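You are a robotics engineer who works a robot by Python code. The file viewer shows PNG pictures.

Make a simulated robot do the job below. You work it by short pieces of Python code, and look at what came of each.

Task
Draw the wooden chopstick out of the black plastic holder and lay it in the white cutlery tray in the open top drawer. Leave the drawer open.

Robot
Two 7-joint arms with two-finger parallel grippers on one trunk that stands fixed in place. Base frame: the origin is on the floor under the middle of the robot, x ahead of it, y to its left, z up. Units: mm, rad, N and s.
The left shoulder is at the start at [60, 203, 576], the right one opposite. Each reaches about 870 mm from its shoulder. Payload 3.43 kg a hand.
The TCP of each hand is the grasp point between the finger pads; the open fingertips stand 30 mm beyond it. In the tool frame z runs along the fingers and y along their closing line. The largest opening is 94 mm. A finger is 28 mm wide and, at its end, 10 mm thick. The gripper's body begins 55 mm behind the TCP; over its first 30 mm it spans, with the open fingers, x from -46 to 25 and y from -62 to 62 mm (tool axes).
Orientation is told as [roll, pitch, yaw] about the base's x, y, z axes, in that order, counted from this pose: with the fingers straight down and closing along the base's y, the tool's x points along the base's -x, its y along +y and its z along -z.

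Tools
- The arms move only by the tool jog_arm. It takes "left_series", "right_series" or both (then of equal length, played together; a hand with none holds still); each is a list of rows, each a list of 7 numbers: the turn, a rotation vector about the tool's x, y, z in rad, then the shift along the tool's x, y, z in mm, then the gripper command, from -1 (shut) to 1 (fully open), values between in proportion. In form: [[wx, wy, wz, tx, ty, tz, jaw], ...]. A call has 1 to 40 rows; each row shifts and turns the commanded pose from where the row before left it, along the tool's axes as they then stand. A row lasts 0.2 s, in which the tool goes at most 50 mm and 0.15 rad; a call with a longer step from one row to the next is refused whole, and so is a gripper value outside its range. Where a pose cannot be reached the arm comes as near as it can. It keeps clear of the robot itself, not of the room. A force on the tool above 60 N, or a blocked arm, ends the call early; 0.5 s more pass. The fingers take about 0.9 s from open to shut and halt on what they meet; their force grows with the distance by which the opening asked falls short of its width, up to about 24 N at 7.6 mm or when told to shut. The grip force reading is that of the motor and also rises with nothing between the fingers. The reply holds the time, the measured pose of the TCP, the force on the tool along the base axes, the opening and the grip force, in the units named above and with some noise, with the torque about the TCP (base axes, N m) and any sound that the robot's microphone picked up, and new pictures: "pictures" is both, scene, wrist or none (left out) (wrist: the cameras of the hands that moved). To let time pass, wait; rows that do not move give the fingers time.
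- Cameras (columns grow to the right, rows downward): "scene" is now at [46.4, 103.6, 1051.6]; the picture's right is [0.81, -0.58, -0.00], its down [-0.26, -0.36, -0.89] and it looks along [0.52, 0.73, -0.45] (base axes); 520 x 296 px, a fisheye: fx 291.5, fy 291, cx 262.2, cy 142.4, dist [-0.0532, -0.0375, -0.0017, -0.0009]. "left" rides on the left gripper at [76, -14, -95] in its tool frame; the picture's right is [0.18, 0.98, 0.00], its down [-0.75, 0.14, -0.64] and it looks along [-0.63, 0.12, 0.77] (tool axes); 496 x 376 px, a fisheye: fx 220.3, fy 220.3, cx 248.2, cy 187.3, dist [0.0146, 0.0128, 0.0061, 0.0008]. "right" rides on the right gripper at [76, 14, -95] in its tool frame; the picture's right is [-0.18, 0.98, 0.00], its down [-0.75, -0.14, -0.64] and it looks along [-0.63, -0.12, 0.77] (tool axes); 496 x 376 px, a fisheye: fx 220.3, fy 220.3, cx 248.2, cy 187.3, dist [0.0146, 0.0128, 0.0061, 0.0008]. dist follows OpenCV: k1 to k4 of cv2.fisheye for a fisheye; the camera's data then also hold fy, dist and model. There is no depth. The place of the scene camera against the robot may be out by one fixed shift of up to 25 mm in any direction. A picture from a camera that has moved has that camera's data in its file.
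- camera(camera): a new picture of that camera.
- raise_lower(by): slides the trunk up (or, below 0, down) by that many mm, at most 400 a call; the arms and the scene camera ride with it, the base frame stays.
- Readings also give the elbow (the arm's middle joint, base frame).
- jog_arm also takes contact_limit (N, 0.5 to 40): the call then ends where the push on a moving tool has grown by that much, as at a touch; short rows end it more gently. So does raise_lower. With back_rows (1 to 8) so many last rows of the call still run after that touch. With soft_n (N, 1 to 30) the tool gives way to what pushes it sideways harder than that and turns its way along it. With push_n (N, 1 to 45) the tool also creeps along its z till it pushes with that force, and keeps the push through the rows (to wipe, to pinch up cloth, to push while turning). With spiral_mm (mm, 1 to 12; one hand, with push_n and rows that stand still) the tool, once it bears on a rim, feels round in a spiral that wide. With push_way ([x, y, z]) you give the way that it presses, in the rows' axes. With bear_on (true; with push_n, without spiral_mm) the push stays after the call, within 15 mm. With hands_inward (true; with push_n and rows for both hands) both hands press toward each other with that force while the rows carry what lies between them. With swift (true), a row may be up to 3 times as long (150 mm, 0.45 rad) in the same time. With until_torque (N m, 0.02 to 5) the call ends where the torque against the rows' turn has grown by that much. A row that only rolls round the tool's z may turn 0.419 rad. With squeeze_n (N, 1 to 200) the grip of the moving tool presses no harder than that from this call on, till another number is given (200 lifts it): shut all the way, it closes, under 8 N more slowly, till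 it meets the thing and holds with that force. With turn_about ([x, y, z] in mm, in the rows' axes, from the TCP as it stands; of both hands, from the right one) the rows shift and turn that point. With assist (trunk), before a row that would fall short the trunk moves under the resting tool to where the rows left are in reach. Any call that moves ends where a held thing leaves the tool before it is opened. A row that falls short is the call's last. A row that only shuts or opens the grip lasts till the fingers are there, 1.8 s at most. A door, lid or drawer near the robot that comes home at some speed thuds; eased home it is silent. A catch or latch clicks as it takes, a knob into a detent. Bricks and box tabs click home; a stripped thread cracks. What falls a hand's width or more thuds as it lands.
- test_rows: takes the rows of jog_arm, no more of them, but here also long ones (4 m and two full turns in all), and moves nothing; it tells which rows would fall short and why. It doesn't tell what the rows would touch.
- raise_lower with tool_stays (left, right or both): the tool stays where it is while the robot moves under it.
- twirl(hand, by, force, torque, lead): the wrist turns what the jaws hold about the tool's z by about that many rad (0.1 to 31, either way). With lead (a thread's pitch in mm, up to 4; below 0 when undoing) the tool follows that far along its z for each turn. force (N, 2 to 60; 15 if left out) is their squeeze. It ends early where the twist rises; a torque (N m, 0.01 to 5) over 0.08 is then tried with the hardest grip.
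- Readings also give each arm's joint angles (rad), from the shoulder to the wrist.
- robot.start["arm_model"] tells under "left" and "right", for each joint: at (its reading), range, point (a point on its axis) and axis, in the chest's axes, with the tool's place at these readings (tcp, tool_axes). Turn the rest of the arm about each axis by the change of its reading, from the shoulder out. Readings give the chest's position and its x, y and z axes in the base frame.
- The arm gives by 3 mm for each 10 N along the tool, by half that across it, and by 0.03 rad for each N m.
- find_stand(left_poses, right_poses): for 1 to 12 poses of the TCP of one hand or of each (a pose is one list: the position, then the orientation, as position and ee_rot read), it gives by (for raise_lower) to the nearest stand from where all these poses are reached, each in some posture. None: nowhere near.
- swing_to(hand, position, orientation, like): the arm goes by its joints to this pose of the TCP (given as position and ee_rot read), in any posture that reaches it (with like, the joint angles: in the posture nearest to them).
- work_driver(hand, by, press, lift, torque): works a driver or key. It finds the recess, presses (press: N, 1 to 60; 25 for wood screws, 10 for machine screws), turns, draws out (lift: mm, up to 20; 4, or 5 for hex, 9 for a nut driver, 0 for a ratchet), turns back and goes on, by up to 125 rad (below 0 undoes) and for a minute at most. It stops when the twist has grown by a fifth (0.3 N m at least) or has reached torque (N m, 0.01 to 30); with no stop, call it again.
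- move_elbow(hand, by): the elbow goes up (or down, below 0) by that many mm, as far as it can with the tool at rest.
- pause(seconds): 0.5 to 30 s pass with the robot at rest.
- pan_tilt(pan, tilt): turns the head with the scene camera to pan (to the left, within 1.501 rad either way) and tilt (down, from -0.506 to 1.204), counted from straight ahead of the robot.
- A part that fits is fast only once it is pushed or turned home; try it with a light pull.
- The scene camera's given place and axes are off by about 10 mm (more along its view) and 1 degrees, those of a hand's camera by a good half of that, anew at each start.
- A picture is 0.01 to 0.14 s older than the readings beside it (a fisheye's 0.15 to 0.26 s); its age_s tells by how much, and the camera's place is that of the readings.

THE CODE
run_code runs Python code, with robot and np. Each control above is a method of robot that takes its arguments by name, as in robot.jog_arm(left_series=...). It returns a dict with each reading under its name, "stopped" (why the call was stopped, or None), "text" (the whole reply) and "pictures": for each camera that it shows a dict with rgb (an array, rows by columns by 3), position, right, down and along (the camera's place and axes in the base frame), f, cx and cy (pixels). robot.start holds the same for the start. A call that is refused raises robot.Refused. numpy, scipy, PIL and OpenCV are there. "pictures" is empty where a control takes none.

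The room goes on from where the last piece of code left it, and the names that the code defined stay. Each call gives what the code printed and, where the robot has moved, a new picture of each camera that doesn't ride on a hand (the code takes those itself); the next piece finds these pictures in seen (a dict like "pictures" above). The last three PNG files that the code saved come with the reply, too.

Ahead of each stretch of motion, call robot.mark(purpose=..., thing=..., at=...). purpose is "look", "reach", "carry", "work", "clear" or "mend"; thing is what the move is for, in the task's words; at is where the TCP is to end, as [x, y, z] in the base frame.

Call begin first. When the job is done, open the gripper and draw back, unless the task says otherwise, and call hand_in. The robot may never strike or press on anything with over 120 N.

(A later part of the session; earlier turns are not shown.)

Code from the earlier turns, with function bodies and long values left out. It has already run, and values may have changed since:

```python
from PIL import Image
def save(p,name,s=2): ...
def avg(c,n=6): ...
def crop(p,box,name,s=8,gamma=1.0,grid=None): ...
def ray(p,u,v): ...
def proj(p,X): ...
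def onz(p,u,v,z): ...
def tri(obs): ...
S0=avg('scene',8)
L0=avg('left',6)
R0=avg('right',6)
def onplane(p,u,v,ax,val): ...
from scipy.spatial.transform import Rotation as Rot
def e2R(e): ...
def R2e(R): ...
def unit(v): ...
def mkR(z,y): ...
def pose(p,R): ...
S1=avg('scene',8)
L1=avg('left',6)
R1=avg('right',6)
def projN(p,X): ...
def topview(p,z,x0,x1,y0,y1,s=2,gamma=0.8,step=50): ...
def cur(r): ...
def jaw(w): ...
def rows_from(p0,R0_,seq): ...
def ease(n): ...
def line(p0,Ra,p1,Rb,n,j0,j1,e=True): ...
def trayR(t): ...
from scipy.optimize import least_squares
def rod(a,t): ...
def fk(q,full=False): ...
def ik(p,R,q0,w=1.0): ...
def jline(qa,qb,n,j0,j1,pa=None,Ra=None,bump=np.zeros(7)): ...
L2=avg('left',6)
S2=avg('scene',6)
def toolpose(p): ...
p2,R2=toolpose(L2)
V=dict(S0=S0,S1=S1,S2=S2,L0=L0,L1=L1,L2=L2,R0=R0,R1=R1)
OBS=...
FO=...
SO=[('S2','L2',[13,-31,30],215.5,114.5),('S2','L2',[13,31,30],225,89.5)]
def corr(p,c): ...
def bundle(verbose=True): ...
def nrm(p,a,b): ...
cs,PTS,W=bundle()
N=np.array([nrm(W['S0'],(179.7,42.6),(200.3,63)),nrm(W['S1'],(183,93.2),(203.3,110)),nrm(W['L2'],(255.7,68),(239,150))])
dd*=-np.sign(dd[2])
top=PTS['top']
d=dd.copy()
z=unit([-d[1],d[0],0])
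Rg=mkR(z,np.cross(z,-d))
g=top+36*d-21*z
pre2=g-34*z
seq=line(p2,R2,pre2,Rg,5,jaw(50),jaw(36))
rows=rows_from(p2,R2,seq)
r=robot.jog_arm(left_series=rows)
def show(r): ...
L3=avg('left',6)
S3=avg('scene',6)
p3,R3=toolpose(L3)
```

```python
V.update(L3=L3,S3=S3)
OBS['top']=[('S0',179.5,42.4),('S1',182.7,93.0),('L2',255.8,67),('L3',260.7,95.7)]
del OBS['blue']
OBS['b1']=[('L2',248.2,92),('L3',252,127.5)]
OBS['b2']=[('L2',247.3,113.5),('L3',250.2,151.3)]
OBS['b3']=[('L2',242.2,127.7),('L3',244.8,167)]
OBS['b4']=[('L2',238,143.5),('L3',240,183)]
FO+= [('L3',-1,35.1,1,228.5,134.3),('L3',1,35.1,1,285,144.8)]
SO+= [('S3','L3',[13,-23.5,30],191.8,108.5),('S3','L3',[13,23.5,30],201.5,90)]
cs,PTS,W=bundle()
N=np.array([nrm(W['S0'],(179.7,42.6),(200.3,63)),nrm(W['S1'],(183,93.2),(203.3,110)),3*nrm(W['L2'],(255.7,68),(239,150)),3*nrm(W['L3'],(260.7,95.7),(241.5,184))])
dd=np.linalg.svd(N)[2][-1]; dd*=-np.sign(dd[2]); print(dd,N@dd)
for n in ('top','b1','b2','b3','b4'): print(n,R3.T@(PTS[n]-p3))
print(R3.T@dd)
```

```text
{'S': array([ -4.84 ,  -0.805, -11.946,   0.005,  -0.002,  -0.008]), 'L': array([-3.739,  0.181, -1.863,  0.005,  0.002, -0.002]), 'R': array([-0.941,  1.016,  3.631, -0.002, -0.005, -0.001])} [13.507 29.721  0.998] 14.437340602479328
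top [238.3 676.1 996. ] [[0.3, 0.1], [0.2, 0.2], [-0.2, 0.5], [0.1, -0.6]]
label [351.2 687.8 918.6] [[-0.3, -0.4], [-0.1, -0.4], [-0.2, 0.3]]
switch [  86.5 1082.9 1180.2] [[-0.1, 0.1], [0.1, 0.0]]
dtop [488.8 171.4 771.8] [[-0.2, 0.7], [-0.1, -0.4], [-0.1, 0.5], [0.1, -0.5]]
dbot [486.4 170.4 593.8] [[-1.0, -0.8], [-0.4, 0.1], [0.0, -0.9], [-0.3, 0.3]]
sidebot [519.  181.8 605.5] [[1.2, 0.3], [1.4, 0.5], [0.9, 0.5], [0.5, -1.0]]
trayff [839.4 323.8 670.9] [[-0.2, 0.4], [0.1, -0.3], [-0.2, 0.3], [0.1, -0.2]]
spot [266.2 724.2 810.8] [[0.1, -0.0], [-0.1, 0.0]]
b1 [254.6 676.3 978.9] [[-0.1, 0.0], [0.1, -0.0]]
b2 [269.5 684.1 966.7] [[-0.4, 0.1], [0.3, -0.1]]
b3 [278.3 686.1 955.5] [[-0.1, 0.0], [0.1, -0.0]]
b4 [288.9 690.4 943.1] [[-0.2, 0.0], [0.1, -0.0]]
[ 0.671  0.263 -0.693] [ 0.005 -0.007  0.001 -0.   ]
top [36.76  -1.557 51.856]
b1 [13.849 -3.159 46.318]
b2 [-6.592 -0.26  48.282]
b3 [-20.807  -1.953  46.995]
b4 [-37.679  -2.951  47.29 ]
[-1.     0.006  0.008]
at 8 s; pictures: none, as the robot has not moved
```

```python
g=p3+R3@[0.5,-1.2,30.5]
seq=line(p3,R3,g,R3,4,jaw(35),jaw(26)); rows=rows_from(p3,R3,seq)+[[0,0,0,0,0,0,-1]]
robot.mark(purpose='reach',thing='wooden chopstick',at=[float(v) for v in g])
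r=robot.jog_arm(left_series=rows); show(r)
L4=avg('left',6); S4=avg('scene',6); p4,R4=toolpose(L4); print(g,p4)
crop(L4,(190,85,330,255),'a.png',7,0.9,10); crop(S4,(160,70,290,140),'b.png',10,0.7,10)
W4=corr(L4,cs['L']); print(proj(W4,PTS['top']),proj(W4,PTS['b4']))
```

```text
{'stopped': None, 't': 10.0, 'left_position': [269.8, 665.7, 969.8], 'left_ee_rot': [1.571, 0.772, 0.365], 'left_force': [-0.1, -0.6, 0.3], 'left_moment': [-0.01, -0.01, -0.01], 'left_gripper_width': 5.8, 'left_gripper_force': 24.0, 'left_joint angles': [0.0, -0.106, -0.457, 1.731, -1.95, 1.529, -0.557], 'left_elbow': [57.8, 335.2, 1006.1], "left joints allow a turn about the tool's z of": [2.443, -3.491]}
["left joints allow a turn about the tool's z of: [2.443, -3.491]"]
[270.413 665.409 970.948] [269.783 665.543 971.38 ]
[265.48  112.461] [240.345 210.807]
at 10 s; pictures: scene, a.png, b.png
```

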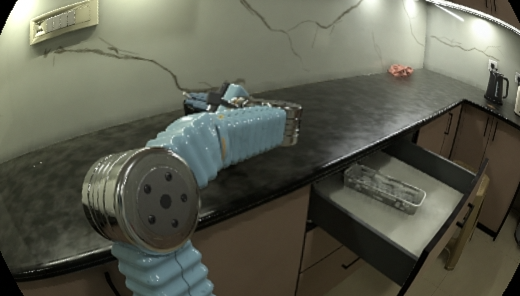

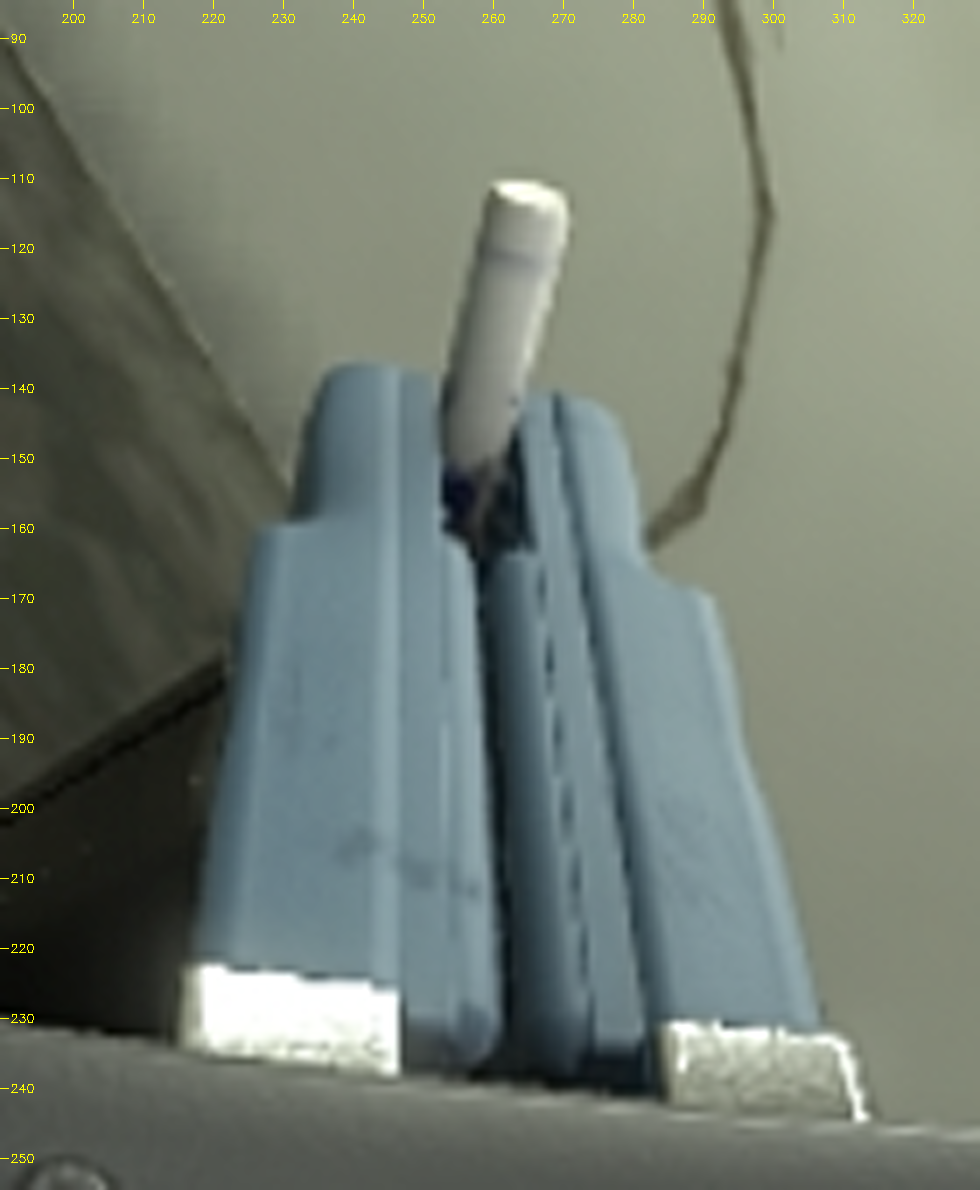

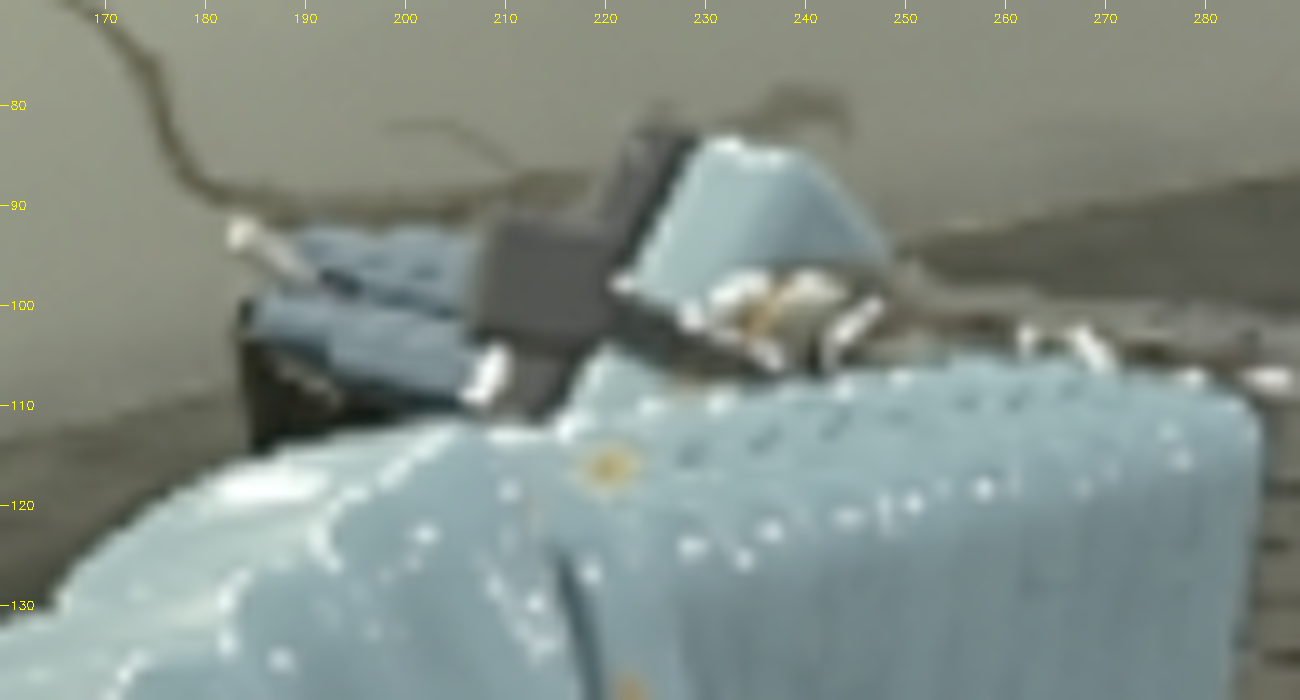

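```python
Image.fromarray(np.hstack([topview(W[k],672,660,880,280,630,2.2) for k in ('S0','S3','L1','R1')])).save('a.png')
Image.fromarray(np.hstack([topview(W[k],622,700,920,280,630,2.2) for k in ('S0','S3','L1','R1')])).save('b.png')
crop(S3,(335,150,435,225),'c.png',12,0.9,10)
```

```text
at 10 s; pictures: a.png, b.png, c.png
```

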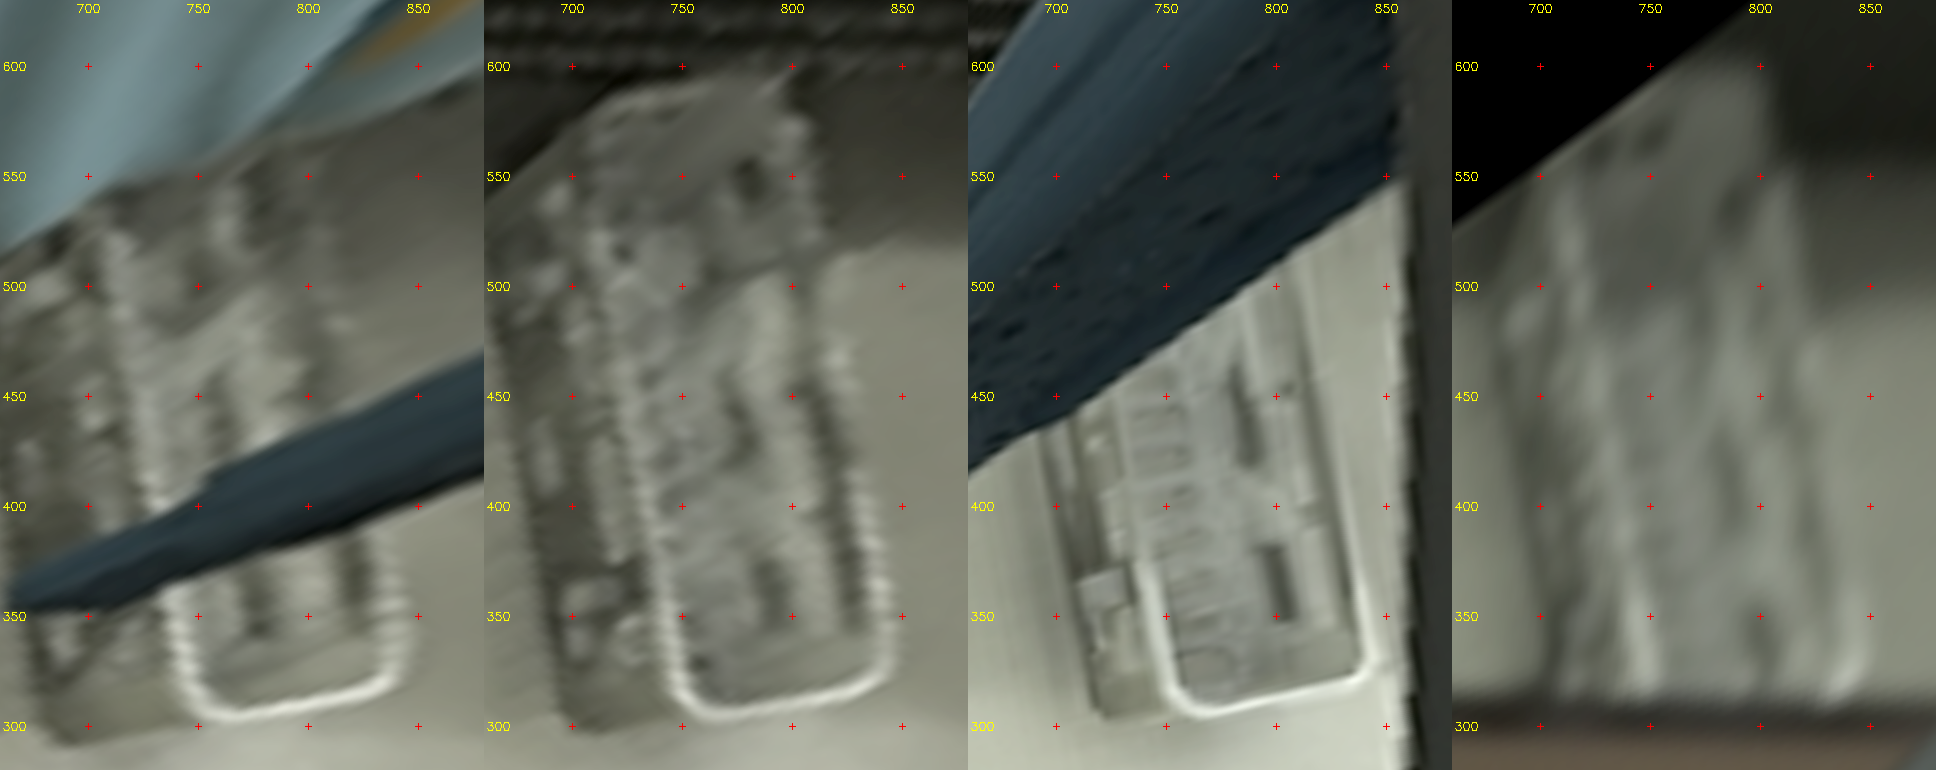

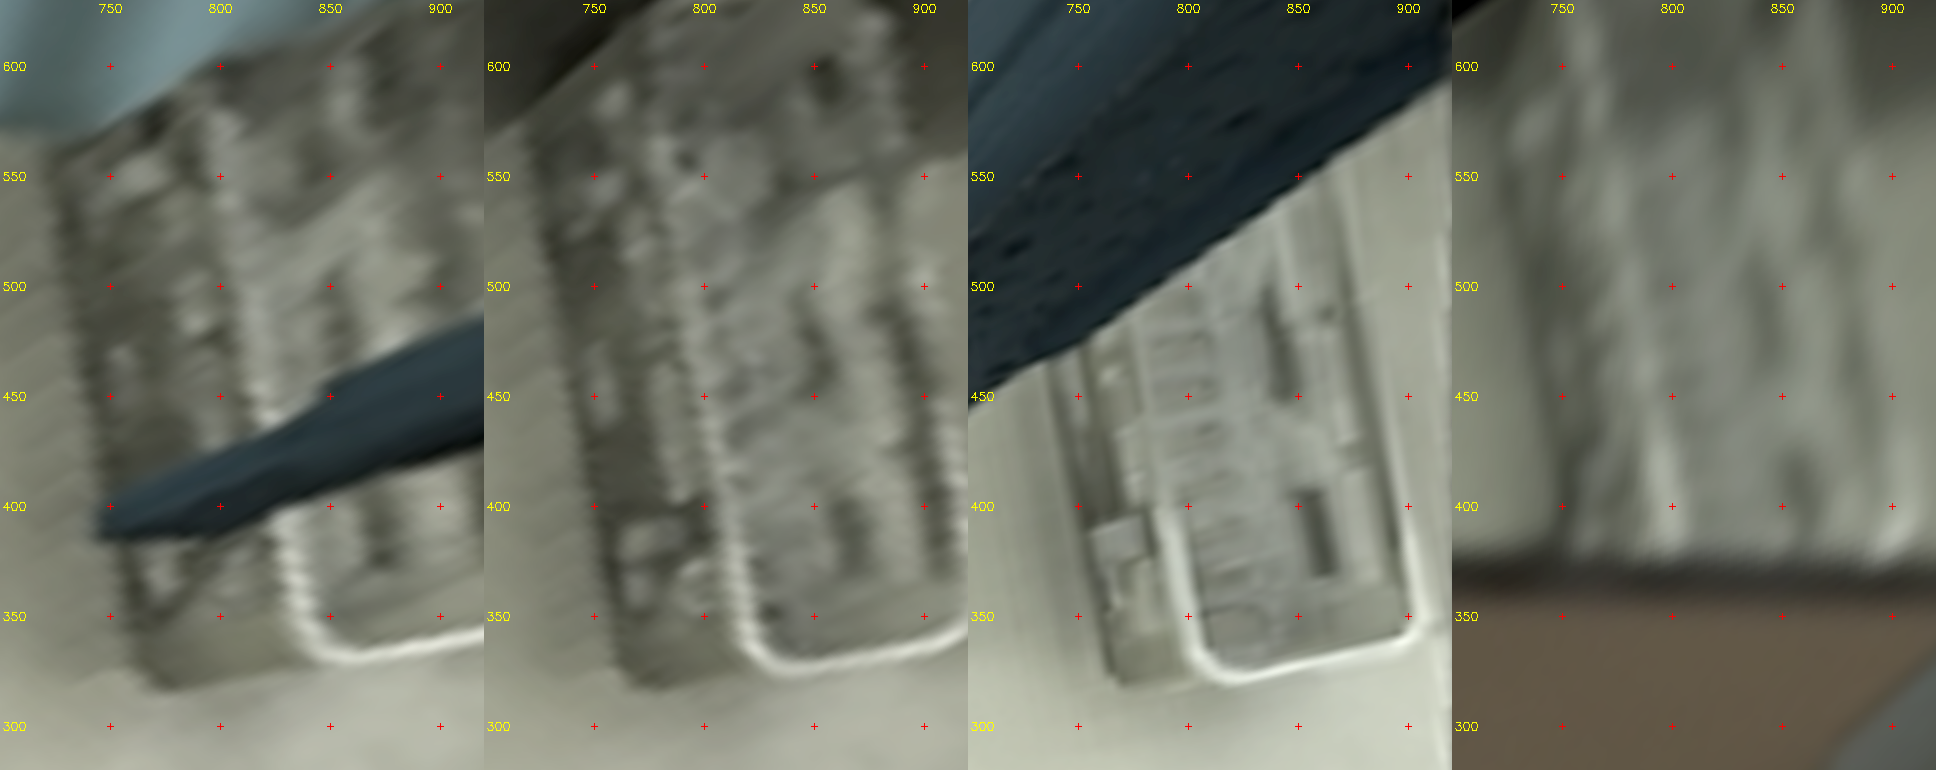

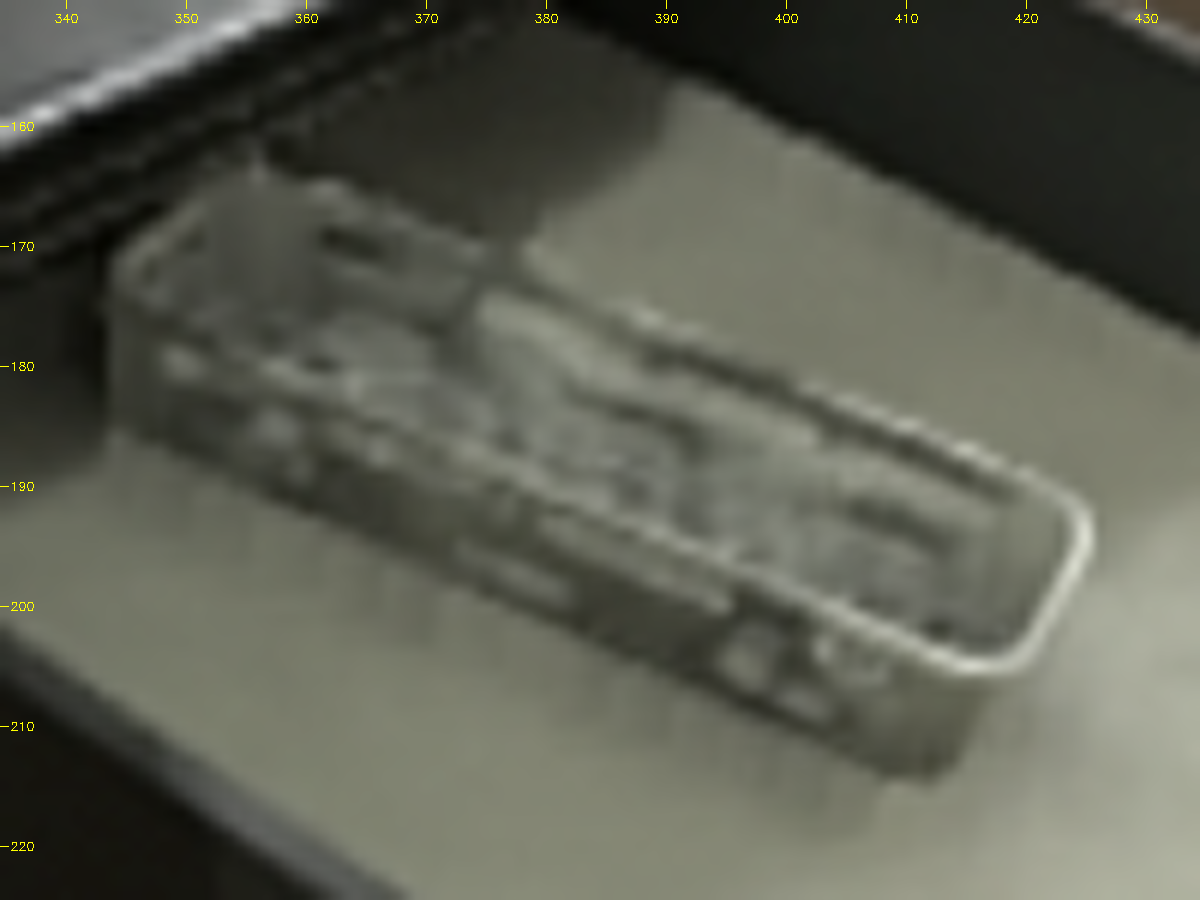

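```python
q4=np.array(r['left_joint angles']); print(fk(q4)[0],p4)
HOLD=np.array([0,0,21.]); TOPt=np.array([36.3,0,21.]); TIPt=np.array([36.3-255,0,21.])
ax=unit([-47,279,0]); rad=np.array([ax[1],-ax[0],0]); T0=np.array([800,313,670.])
def segdist(a,b,c,e):
    s=np.linspace(0,1,60)[:,None]; A=a+(b-a)*s; B=c+(e-c)*s
    return np.min(np.linalg.norm(A[:,None]-B[None],axis=2))
def vis(q,X,cam):
    p,R,pts=fk(q,True)
    caps=[(pts[1],pts[3],55),(pts[3],pts[5],50),(pts[5],p-70*R[:,2],40),(p+R@[-10,-55,-90],p+R@[-10,55,-90],40)]
    return min(segdist(cam,X,a,b)-rr for a,b,rr in caps)
out=p4-70*d+[0,0,105]
qout,e=ik(out,R4,q4); print(qout,e)
Rt=trayR(37); hov=np.array([735,270,800.])-Rt@HOLD
qh,e=ik(hov,Rt,np.array([0,0.7,-0.3,0.7,-0.1,1.0,1.5])); print(qh,e)
for t in np.linspace(0,1,15):
    q=qout+(qh-qout)*t; p,R,pts=fk(q,True); tip=p+R@TIPt
    print(round(t,2),p.round(),tip.round(),pts[5].round(),R[:,2].round(2),round(vis(q,tip,S4['position'])),round(vis(q,p+R@TOPt,S4['position'])),proj(S4,tip).round())
print(vis(qh,hov+Rt@TIPt,R1['position']),proj(R1,hov+Rt@TIPt))
```

```text
[269.102 665.342 973.379] [269.783 665.543 971.38 ]
[-0.05  -0.199 -0.298  1.373 -1.982  1.553 -1.047] 0.004081539377698558
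[-0.301  0.632 -0.384  0.982 -0.244  0.922  1.766] 0.0058740087956912
0.0 [ 223.  648. 1125.] [362. 723. 973.] [ 296.  456. 1125.] [-0.36  0.93  0.  ] -38 39 [220.  86.]
0.07 [ 268.  646. 1102.] [441. 704. 980.] [ 322.  449. 1120.] [-0.26  0.96 -0.09] -33 36 [251.  80.]
0.14 [ 313.  640. 1077.] [511. 680. 993.] [ 348.  441. 1114.] [-0.17  0.97 -0.18] -30 23 [279.  73.]
0.21 [ 357.  628. 1053.] [ 571.  655. 1010.] [ 373.  431. 1108.] [-0.08  0.96 -0.27] -34 10 [302.  66.]
0.29 [ 401.  612. 1027.] [ 620.  632. 1029.] [ 398.  420. 1101.] [ 0.01  0.93 -0.36] -42 -3 [321.  60.]
0.36 [ 443.  591. 1002.] [ 657.  613. 1047.] [ 423.  408. 1092.] [ 0.1   0.89 -0.44] -44 -17 [336.  54.]
0.43 [484. 566. 977.] [ 684.  599. 1061.] [ 446.  395. 1083.] [ 0.18  0.84 -0.52] -27 -30 [346.  49.]
0.5 [522. 538. 953.] [ 703.  591. 1067.] [ 469.  380. 1074.] [ 0.26  0.77 -0.59] -7 -43 [353.  47.]
0.57 [559. 505. 930.] [ 713.  587. 1063.] [ 491.  364. 1063.] [ 0.33  0.69 -0.65] 11 -43 [356.  49.]
0.64 [592. 470. 908.] [ 718.  585. 1047.] [ 512.  347. 1051.] [ 0.39  0.6  -0.7 ] 25 -31 [357.  54.]
0.71 [624. 433. 887.] [ 719.  581. 1018.] [ 533.  329. 1039.] [ 0.45  0.51 -0.74] 33 -20 [358.  64.]
0.79 [652. 393. 868.] [717. 573. 976.] [ 551.  310. 1025.] [ 0.49  0.41 -0.77] 35 -9 [358.  79.]
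0.86 [679. 352. 849.] [712. 556. 924.] [ 569.  290. 1011.] [ 0.53  0.3  -0.79] 31 0 [360.  98.]
0.93 [702. 310. 832.] [706. 528. 864.] [586. 269. 996.] [ 0.57  0.2  -0.8 ] 21 8 [364. 121.]
1.0 [723. 268. 817.] [699. 486. 800.] [601. 247. 981.] [ 0.59  0.1  -0.8 ] 7 8 [371. 148.]
5.634997810636577 [509.665 187.452]
at 10 s; pictures: none, as the robot has not moved
```

```python
def sm(t): t=np.clip(t,0,1); return 0.3*t+0.7*(3*t**2-2*t**3)
def trap(t,a=0.25):
    t=np.clip(t,0,1); v=1/(1-a)
    return np.where(t<a,v*t*t/(2*a),np.where(t>1-a,1-v*(1-t)**2/(2*a),v*(t-a/2)))
seq=[]; fo,Fo=fk(qout)
for i in range(1,38):
    a=float(trap(i/10,0.3)); b=0.88*float(trap((i-8)/29,0.18))
    p,R=fk(qout+(qh-qout)*b); R=Rot.from_matrix(R@Fo.T@R4).as_matrix()
    seq.append((p4+(out-p4)*a+(p-fo),R,-1))
rows=rows_from(p4,R4,seq)
for s,w in zip(seq,rows): print(s[0].round(),(s[0]+s[1]@TIPt).round(),round(np.linalg.norm(w[:3]),3),round(np.linalg.norm(w[3:6]),1))
print(robot.test_rows(left_series=rows)['text'])
fin=T0+ax*54+rad*12; fin[2]=645
print(robot.test_rows(left_series=rows_from(p4,R4,seq+[(hov,Rt,-1),(fin+[-10,0,70]-Rt@HOLD,Rt,-1),(fin-Rt@HOLD,Rt,-1)]))['text'])
```

```text
[269. 665. 975.] [408. 741. 823.] 0.0 3.8
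[265. 664. 986.] [404. 740. 834.] 0.0 11.5
[ 260.  662. 1004.] [399. 737. 852.] 0.0 19.2
[ 253.  659. 1026.] [392. 735. 874.] 0.0 23.1
[ 246.  657. 1048.] [385. 732. 896.] 0.0 23.1
[ 240.  654. 1070.] [378. 730. 918.] 0.0 23.1
[ 233.  651. 1092.] [372. 727. 940.] 0.0 23.1
[ 227.  649. 1110.] [366. 725. 958.] 0.0 19.2
[ 226.  648. 1120.] [367. 723. 969.] 0.011 10.0
[ 232.  648. 1121.] [378. 720. 974.] 0.033 5.6
[ 243.  648. 1115.] [398. 716. 975.] 0.056 12.6
[ 259.  647. 1107.] [425. 709. 978.] 0.078 17.7
[ 279.  645. 1096.] [459. 699. 982.] 0.101 22.9
[ 302.  642. 1083.] [495. 686. 989.] 0.117 26.6
[ 325.  637. 1071.] [529. 673. 997.] 0.118 26.9
[ 348.  631. 1058.] [ 560.  660. 1006.] 0.119 27.1
[ 371.  624. 1045.] [ 588.  648. 1016.] 0.119 27.3
[ 394.  615. 1032.] [ 612.  636. 1025.] 0.12 27.4
[ 416.  605. 1019.] [ 634.  625. 1035.] 0.12 27.5
[ 438.  594. 1006.] [ 653.  615. 1045.] 0.121 27.6
[459. 582. 993.] [ 669.  607. 1053.] 0.121 27.7
[480. 569. 980.] [ 682.  600. 1060.] 0.122 27.8
[500. 555. 967.] [ 693.  595. 1064.] 0.123 27.8
[520. 540. 955.] [ 702.  591. 1067.] 0.123 27.9
[539. 523. 943.] [ 708.  589. 1067.] 0.124 27.9
[558. 506. 931.] [ 713.  587. 1063.] 0.125 27.8
[575. 489. 919.] [ 716.  586. 1057.] 0.125 27.8
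[593. 470. 908.] [ 718.  585. 1047.] 0.126 27.7
[609. 451. 897.] [ 719.  583. 1033.] 0.127 27.6
[625. 431. 886.] [ 719.  581. 1016.] 0.128 27.5
[640. 411. 876.] [718. 577. 996.] 0.129 27.3
[655. 390. 866.] [717. 572. 973.] 0.129 27.0
[667. 372. 858.] [715. 565. 950.] 0.112 23.2
[675. 358. 852.] [713. 559. 931.] 0.088 18.0
[681. 347. 847.] [712. 553. 917.] 0.063 12.8
[685. 341. 845.] [711. 550. 908.] 0.038 7.6
[686. 339. 844.] [710. 548. 906.] 0.013 2.5
every row is in reach
every row is in reach
at 10 s; pictures: scene
```

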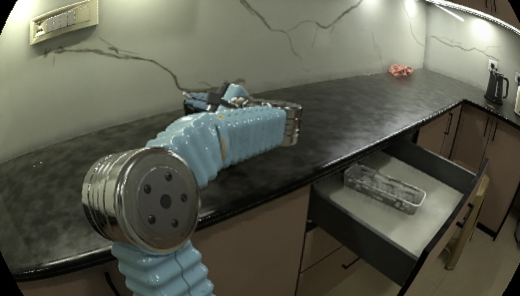

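```python
robot.mark(purpose='carry',thing='wooden chopstick',at=[float(v) for v in seq[-1][0]])
r=robot.jog_arm(left_series=rows); show(r)
L5=avg('left',6); S5=avg('scene',8); R5c=avg('right',6); p5,R5=toolpose(L5); print(seq[-1][0],p5)
save(L5,'a.png',3); crop(S5,(320,70,460,230),'b.png',8,0.8,10); crop(R5c,(380,110,496,290),'c.png',6,0.7,10)
W5=corr(S5,cs['S']); print(proj(W5,p5+R5@TIPt),proj(W5,p5+R5@TOPt))
```

```text
{'stopped': None, 't': 17.9, 'left_position': [688.0, 337.4, 844.6], 'left_ee_rot': [-0.559, -0.366, 1.511], 'left_force': [0.9, 0.3, 0.0], 'left_moment': [-0.01, 0.02, 0.01], 'left_gripper_width': 5.8, 'left_gripper_force': 23.8, 'left_joint angles': [-0.152, 0.508, -0.147, 1.037, -0.611, 1.03, 1.506], 'left_elbow': [257.4, 274.9, 960.4], "left joints allow a turn about the tool's z of": [4.712, -2.094]}
["left joints allow a turn about the tool's z of: [4.712, -2.094]"]
[686.269 338.969 843.772] [687.952 336.605 843.446]
[362.676 108.603] [422.777 171.155]
at 18 s; pictures: scene, a.png, b.png, c.png
```

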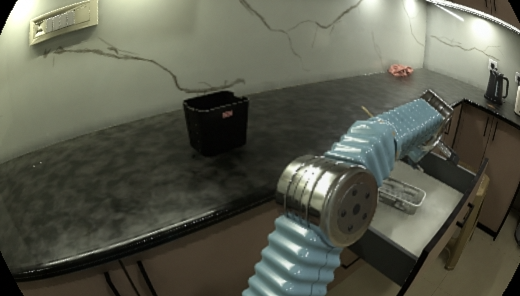

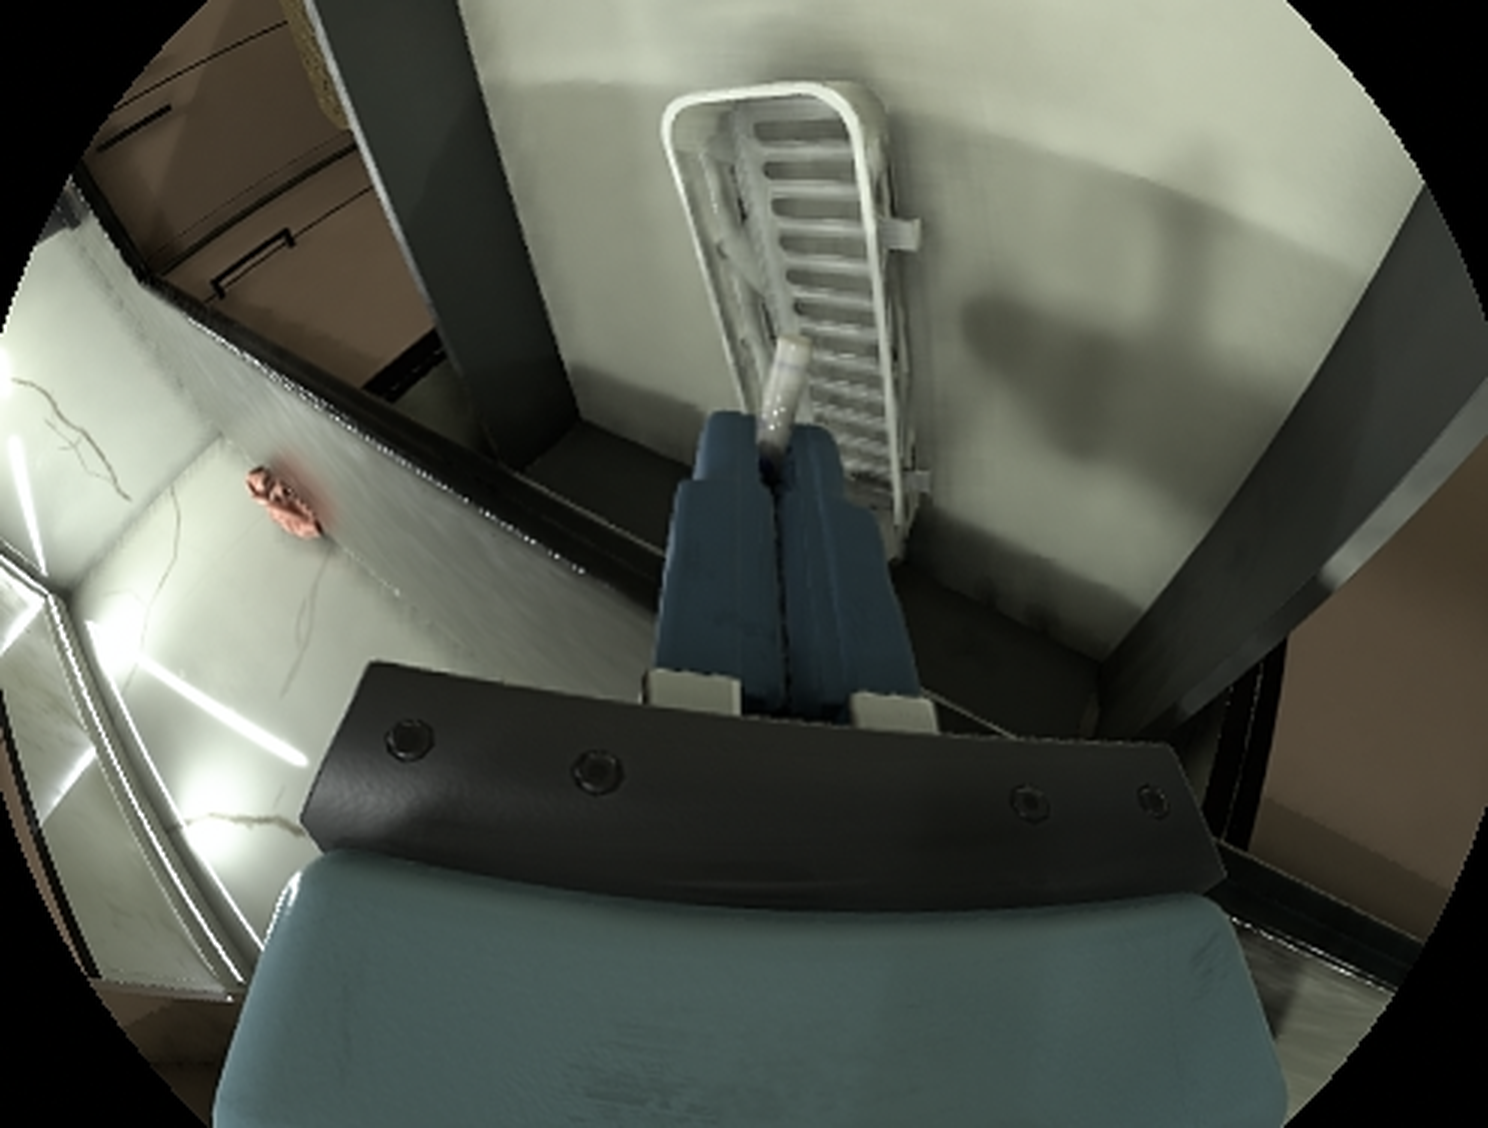

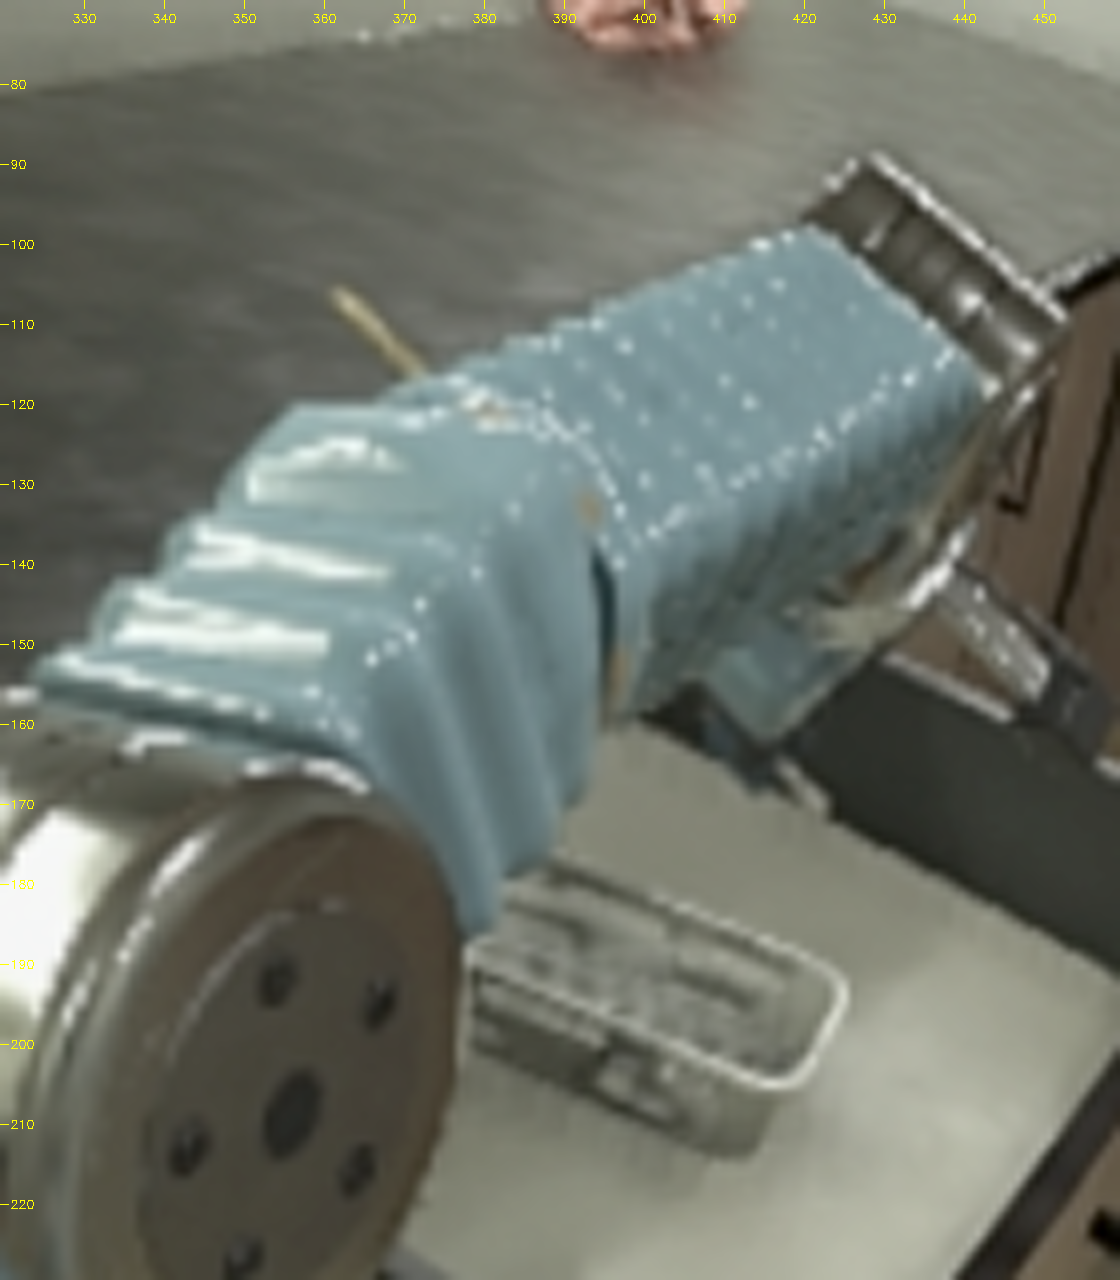

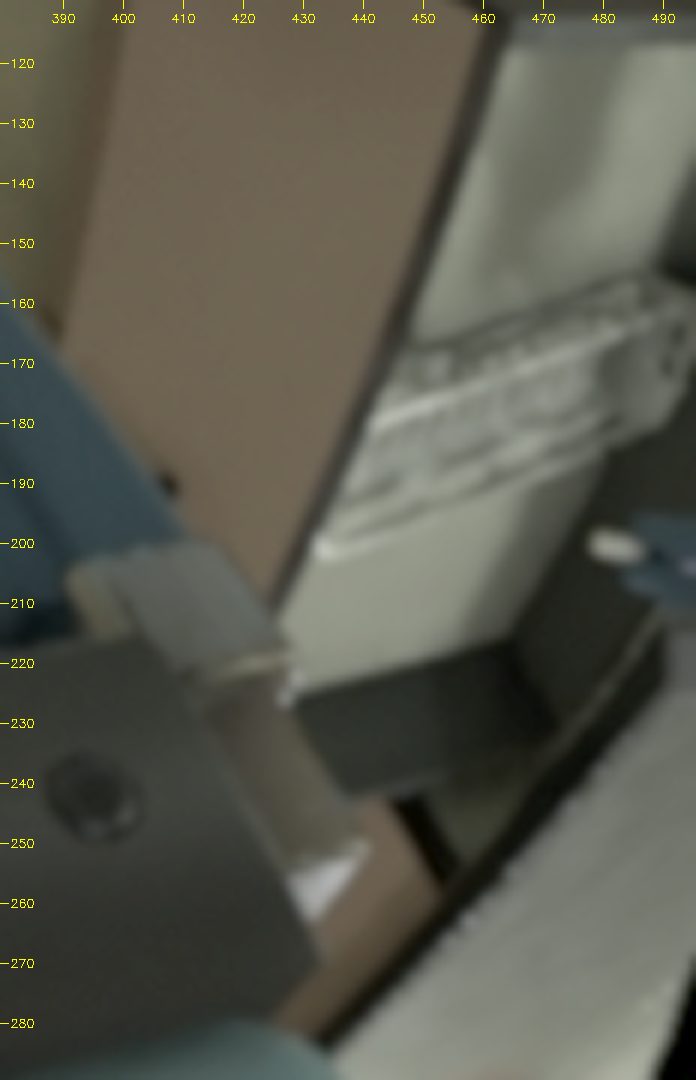

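```python
V.update(L5=L5,S5=S5,R5=R5c,L4=L4)
print('top in tool',R4.T@(PTS['top']-p4))
SO+=[('S5','L5',list(TOPt),422.8,171.2),('R5','L5',list(TOPt),477.8,199.8)]
OBS['trayff']=[('S0',434.2,162),('S1',424.3,192.7),('L1',263.5,235.5),('R1',434,201.5),('L5',223.5,35.5)]
OBS['dfloorfar']=[('R1',464,216),('L5',193,139)]
cs,PTS,W=bundle()
for k in (0,):
    X=p5+R5@TOPt; dv=-R5[:,0]; c=W['S5']['position']; rr=ray(W['S5'],361.3,105.7)
    s=np.linalg.lstsq(np.stack([dv,-rr],1),c-X,rcond=None)[0]; print('len',s,R5.T@(c+rr*s[1]-p5))
crop(L5,(210,15,330,200),'a.png',7,1.2,10)
Image.fromarray(np.hstack([topview(W['L5'],z,680,880,280,620,3,1.2,20) for z in (670,624)]+[topview(W['S3'],670,680,880,280,620,3,.8,20)])).save('b.png')
```

```text
top in tool [35.521 -0.246 21.091]
{'S': array([ -7.292,  -0.583, -11.906,   0.005,   0.002,  -0.009]), 'L': array([-3.459, -0.56 , -1.23 ,  0.   ,  0.   , -0.001]), 'R': array([-1.555,  2.08 ,  2.384, -0.004, -0.008, -0.001])} [13.501 29.564  0.801] 16.292592556754215
top [238.6 677.  995.7] [[0.4, 0.1], [0.1, 0.1], [-0.1, 0.5], [0.1, -0.5]]
label [351.3 687.3 918.6] [[-0.2, -0.4], [-0.2, -0.3], [-0.2, 0.2]]
switch [  87.7 1086.9 1178.9] [[-0.1, 0.2], [0.2, 0.0]]
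dtop [490.1 171.4 770.8] [[-0.2, 0.8], [-0.1, -0.5], [-0.1, 0.7], [0.0, -0.6]]
dbot [488.2 170.4 592.8] [[-1.0, -1.1], [-0.4, 0.2], [0.0, -1.0], [-0.3, 0.2]]
sidebot [521.6 181.7 603.3] [[1.1, 0.3], [1.3, 0.4], [0.9, 0.5], [0.5, -1.1]]
trayff [845.1 323.1 669.7] [[0.0, 0.4], [0.2, -0.4], [-0.5, 0.3], [-0.3, 0.2], [0.3, 0.4]]
spot [266.9 724.5 810.5] [[0.1, -0.0], [-0.1, 0.0]]
b1 [254.8 677.4 978.5] [[-0.0, 0.0], [0.0, -0.0]]
b2 [269.7 685.  966.3] [[-0.3, 0.1], [0.2, -0.1]]
b3 [278.6 686.9 955.1] [[-0.1, 0.0], [0.1, -0.0]]
b4 [289.1 691.1 942.6] [[-0.1, 0.0], [0.1, -0.0]]
dfloorfar [1060.1  655.9  618.1] [[0.0, -0.3], [-0.2, 0.0]]
len [264.165 856.447] [-227.865   -4.196   19.012]
at 18 s; pictures: a.png, b.png
```

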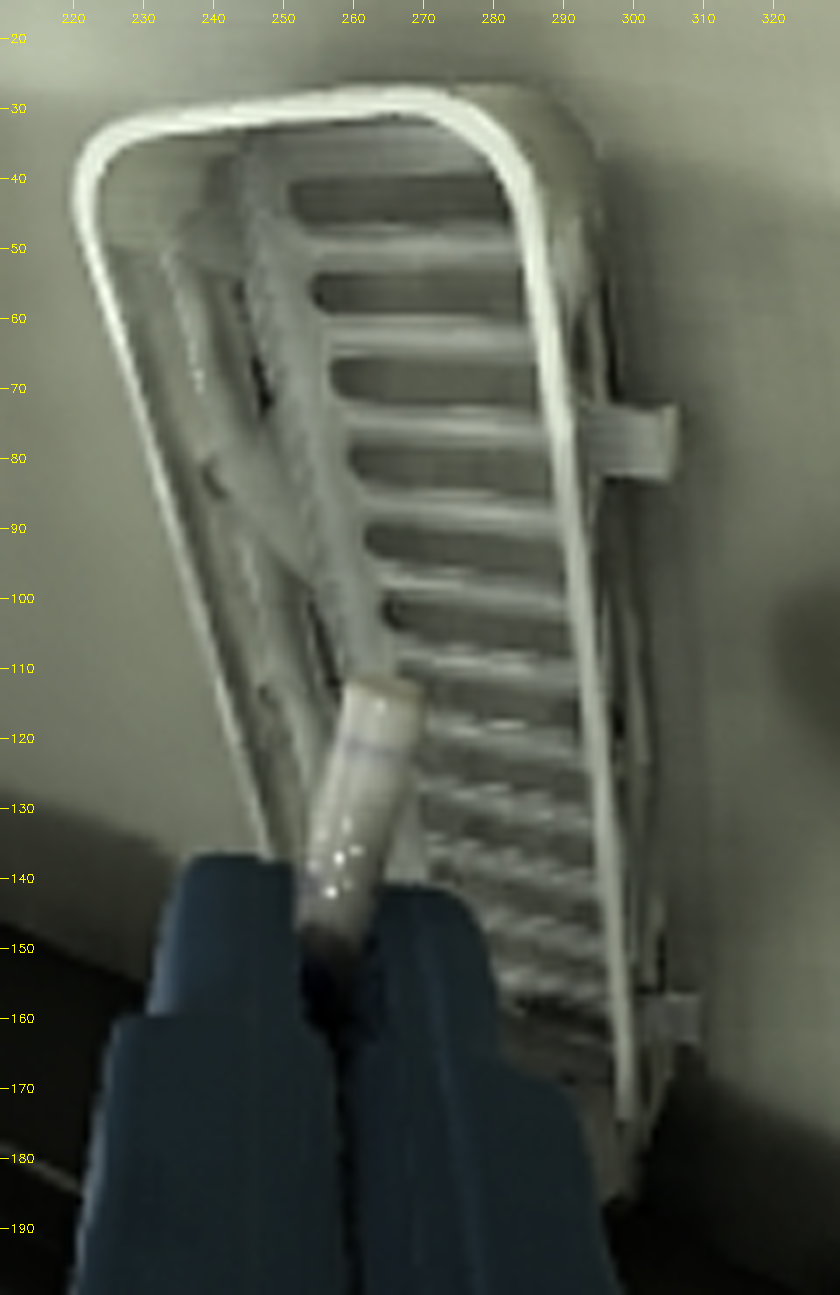

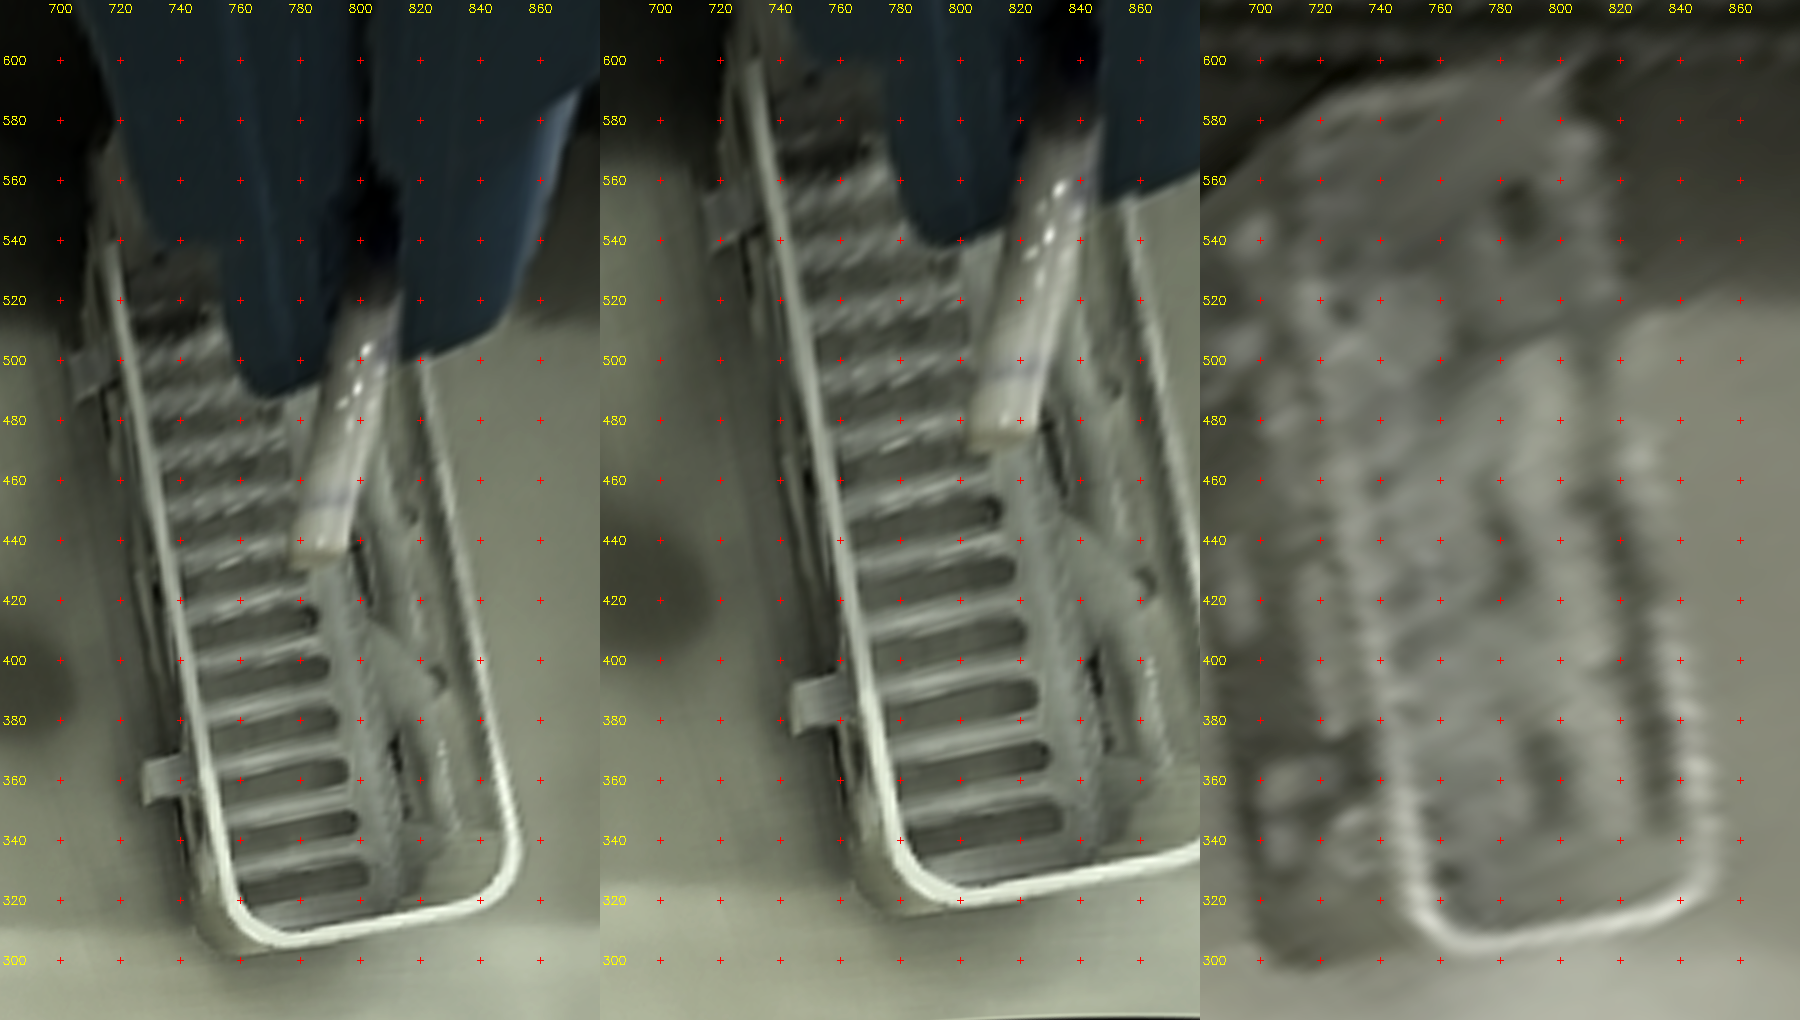

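```python
def intool(p,u,v,axi,val):
    pp,RR=toolpose(V[p]); c=RR.T@(W[p]['position']-pp); dv=RR.T@ray(W[p],u,v); return c+dv*(val-c[axi])/dv[axi]
for uv in [(252,138),(237,138),(232,159),(226,160),(217,222),(216,234),(266,141),(277,145),(281,165),(291,169),(307,231),(313,244)]:
    print(uv,intool('L4',*uv,0,13.5),intool('L4',*uv,0,11))
for uv in [(123,221),(390,249),(100,273),(408,292)]: print(uv,intool('L5',*uv,0,25),intool('L5',*uv,0,18))
def tr(X): X=np.array(X)-T0; return np.array([X@ax,X@rad,X[2]+T0[2]])
rim=[(222,42),(228,65),(237,98),(247,133),(232,32),(250,30.2),(266,28.7),(285,50),(289.5,75),(294,110),(297,145),(298.8,172)]
for zz in (666,670,674):
    P_=np.array([onz(W['L5'],u,v,zz) for u,v in rim]); 
    a1=unit(P_[3]-P_[1]); a2=unit(P_[11]-P_[7]); print(zz,a1,a2)
T0=np.array([806,312,670.]); ax=unit(a1+2*a2); rad=np.array([ax[1],-ax[0],0])
print(np.array([tr(onz(W['L5'],u,v,670)) for u,v in rim]).round(1))
print('counter edge',[onz(W['L5'],u,v,809).round() for u,v in [(75,110),(185,186)]],[onz(W['S3'],u,v,809).round() for u,v in [(100,246),(340,159),(400,129)]])
```

```text
(252, 138) [13.5   -3.348 30.25 ] [11.    -2.782 35.239]
(237, 138) [ 13.5   -12.869  26.86 ] [ 11.    -12.68   31.714]
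(232, 159) [ 13.5   -14.465   2.142] [ 11.    -14.34    6.017]
(226, 160) [ 13.5   -17.51    0.337] [ 11.    -17.505   4.14 ]
(217, 222) [ 13.5   -17.611 -41.855] [ 11.    -17.611 -39.725]
(216, 234) [ 13.5   -17.418 -47.513] [ 11.    -17.41  -45.608]
(266, 141) [13.5    5.759 29.458] [11.     6.686 34.415]
(277, 145) [13.5   12.753 26.682] [11.    13.957 31.529]
(281, 165) [13.5   12.533  4.005] [11.    13.729  7.954]
(291, 169) [13.5   17.994  1.714] [11.    19.406  5.571]
(307, 231) [ 13.5    18.382 -41.193] [ 11.     19.809 -39.037]
(313, 244) [ 13.5    19.74  -47.571] [ 11.     21.221 -45.668]
(123, 221) [ 25.    -46.047 -57.175] [ 18.    -49.905 -51.96 ]
(390, 249) [ 25.     46.202 -57.076] [ 18.     54.867 -51.848]
(100, 273) [ 25.    -45.967 -75.112] [ 18.    -49.815 -72.332]
(408, 292) [ 25.     46.126 -75.221] [ 18.     54.781 -72.456]
666 [-0.18   0.984  0.   ] [-0.188  0.982  0.   ]
670 [-0.18   0.984  0.   ] [-0.188  0.982  0.   ]
674 [-0.18   0.984  0.   ] [-0.188  0.982  0.   ]
[[ 12.   46.4 670. ]
 [ 47.4  47.7 670. ]
 [103.5  48.7 670. ]
 [173.3  48.4 670. ]
 [ -0.3  24.8 670. ]
 [  0.   -3.2 670. ]
 [ -0.2 -25.8 670. ]
 [ 26.6 -45.8 670. ]
 [ 59.  -47.  670. ]
 [110.2 -47.5 670. ]
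 [172.6 -46.8 670. ]
 [233.2 -46.3 670. ]]
counter edge [array([1304.,  470.,  809.]), array([842., 496., 809.])] [array([-27., 513., 809.]), array([569., 498., 809.]), array([913., 505., 809.])]
at 18 s; pictures: none, as the robot has not moved
```

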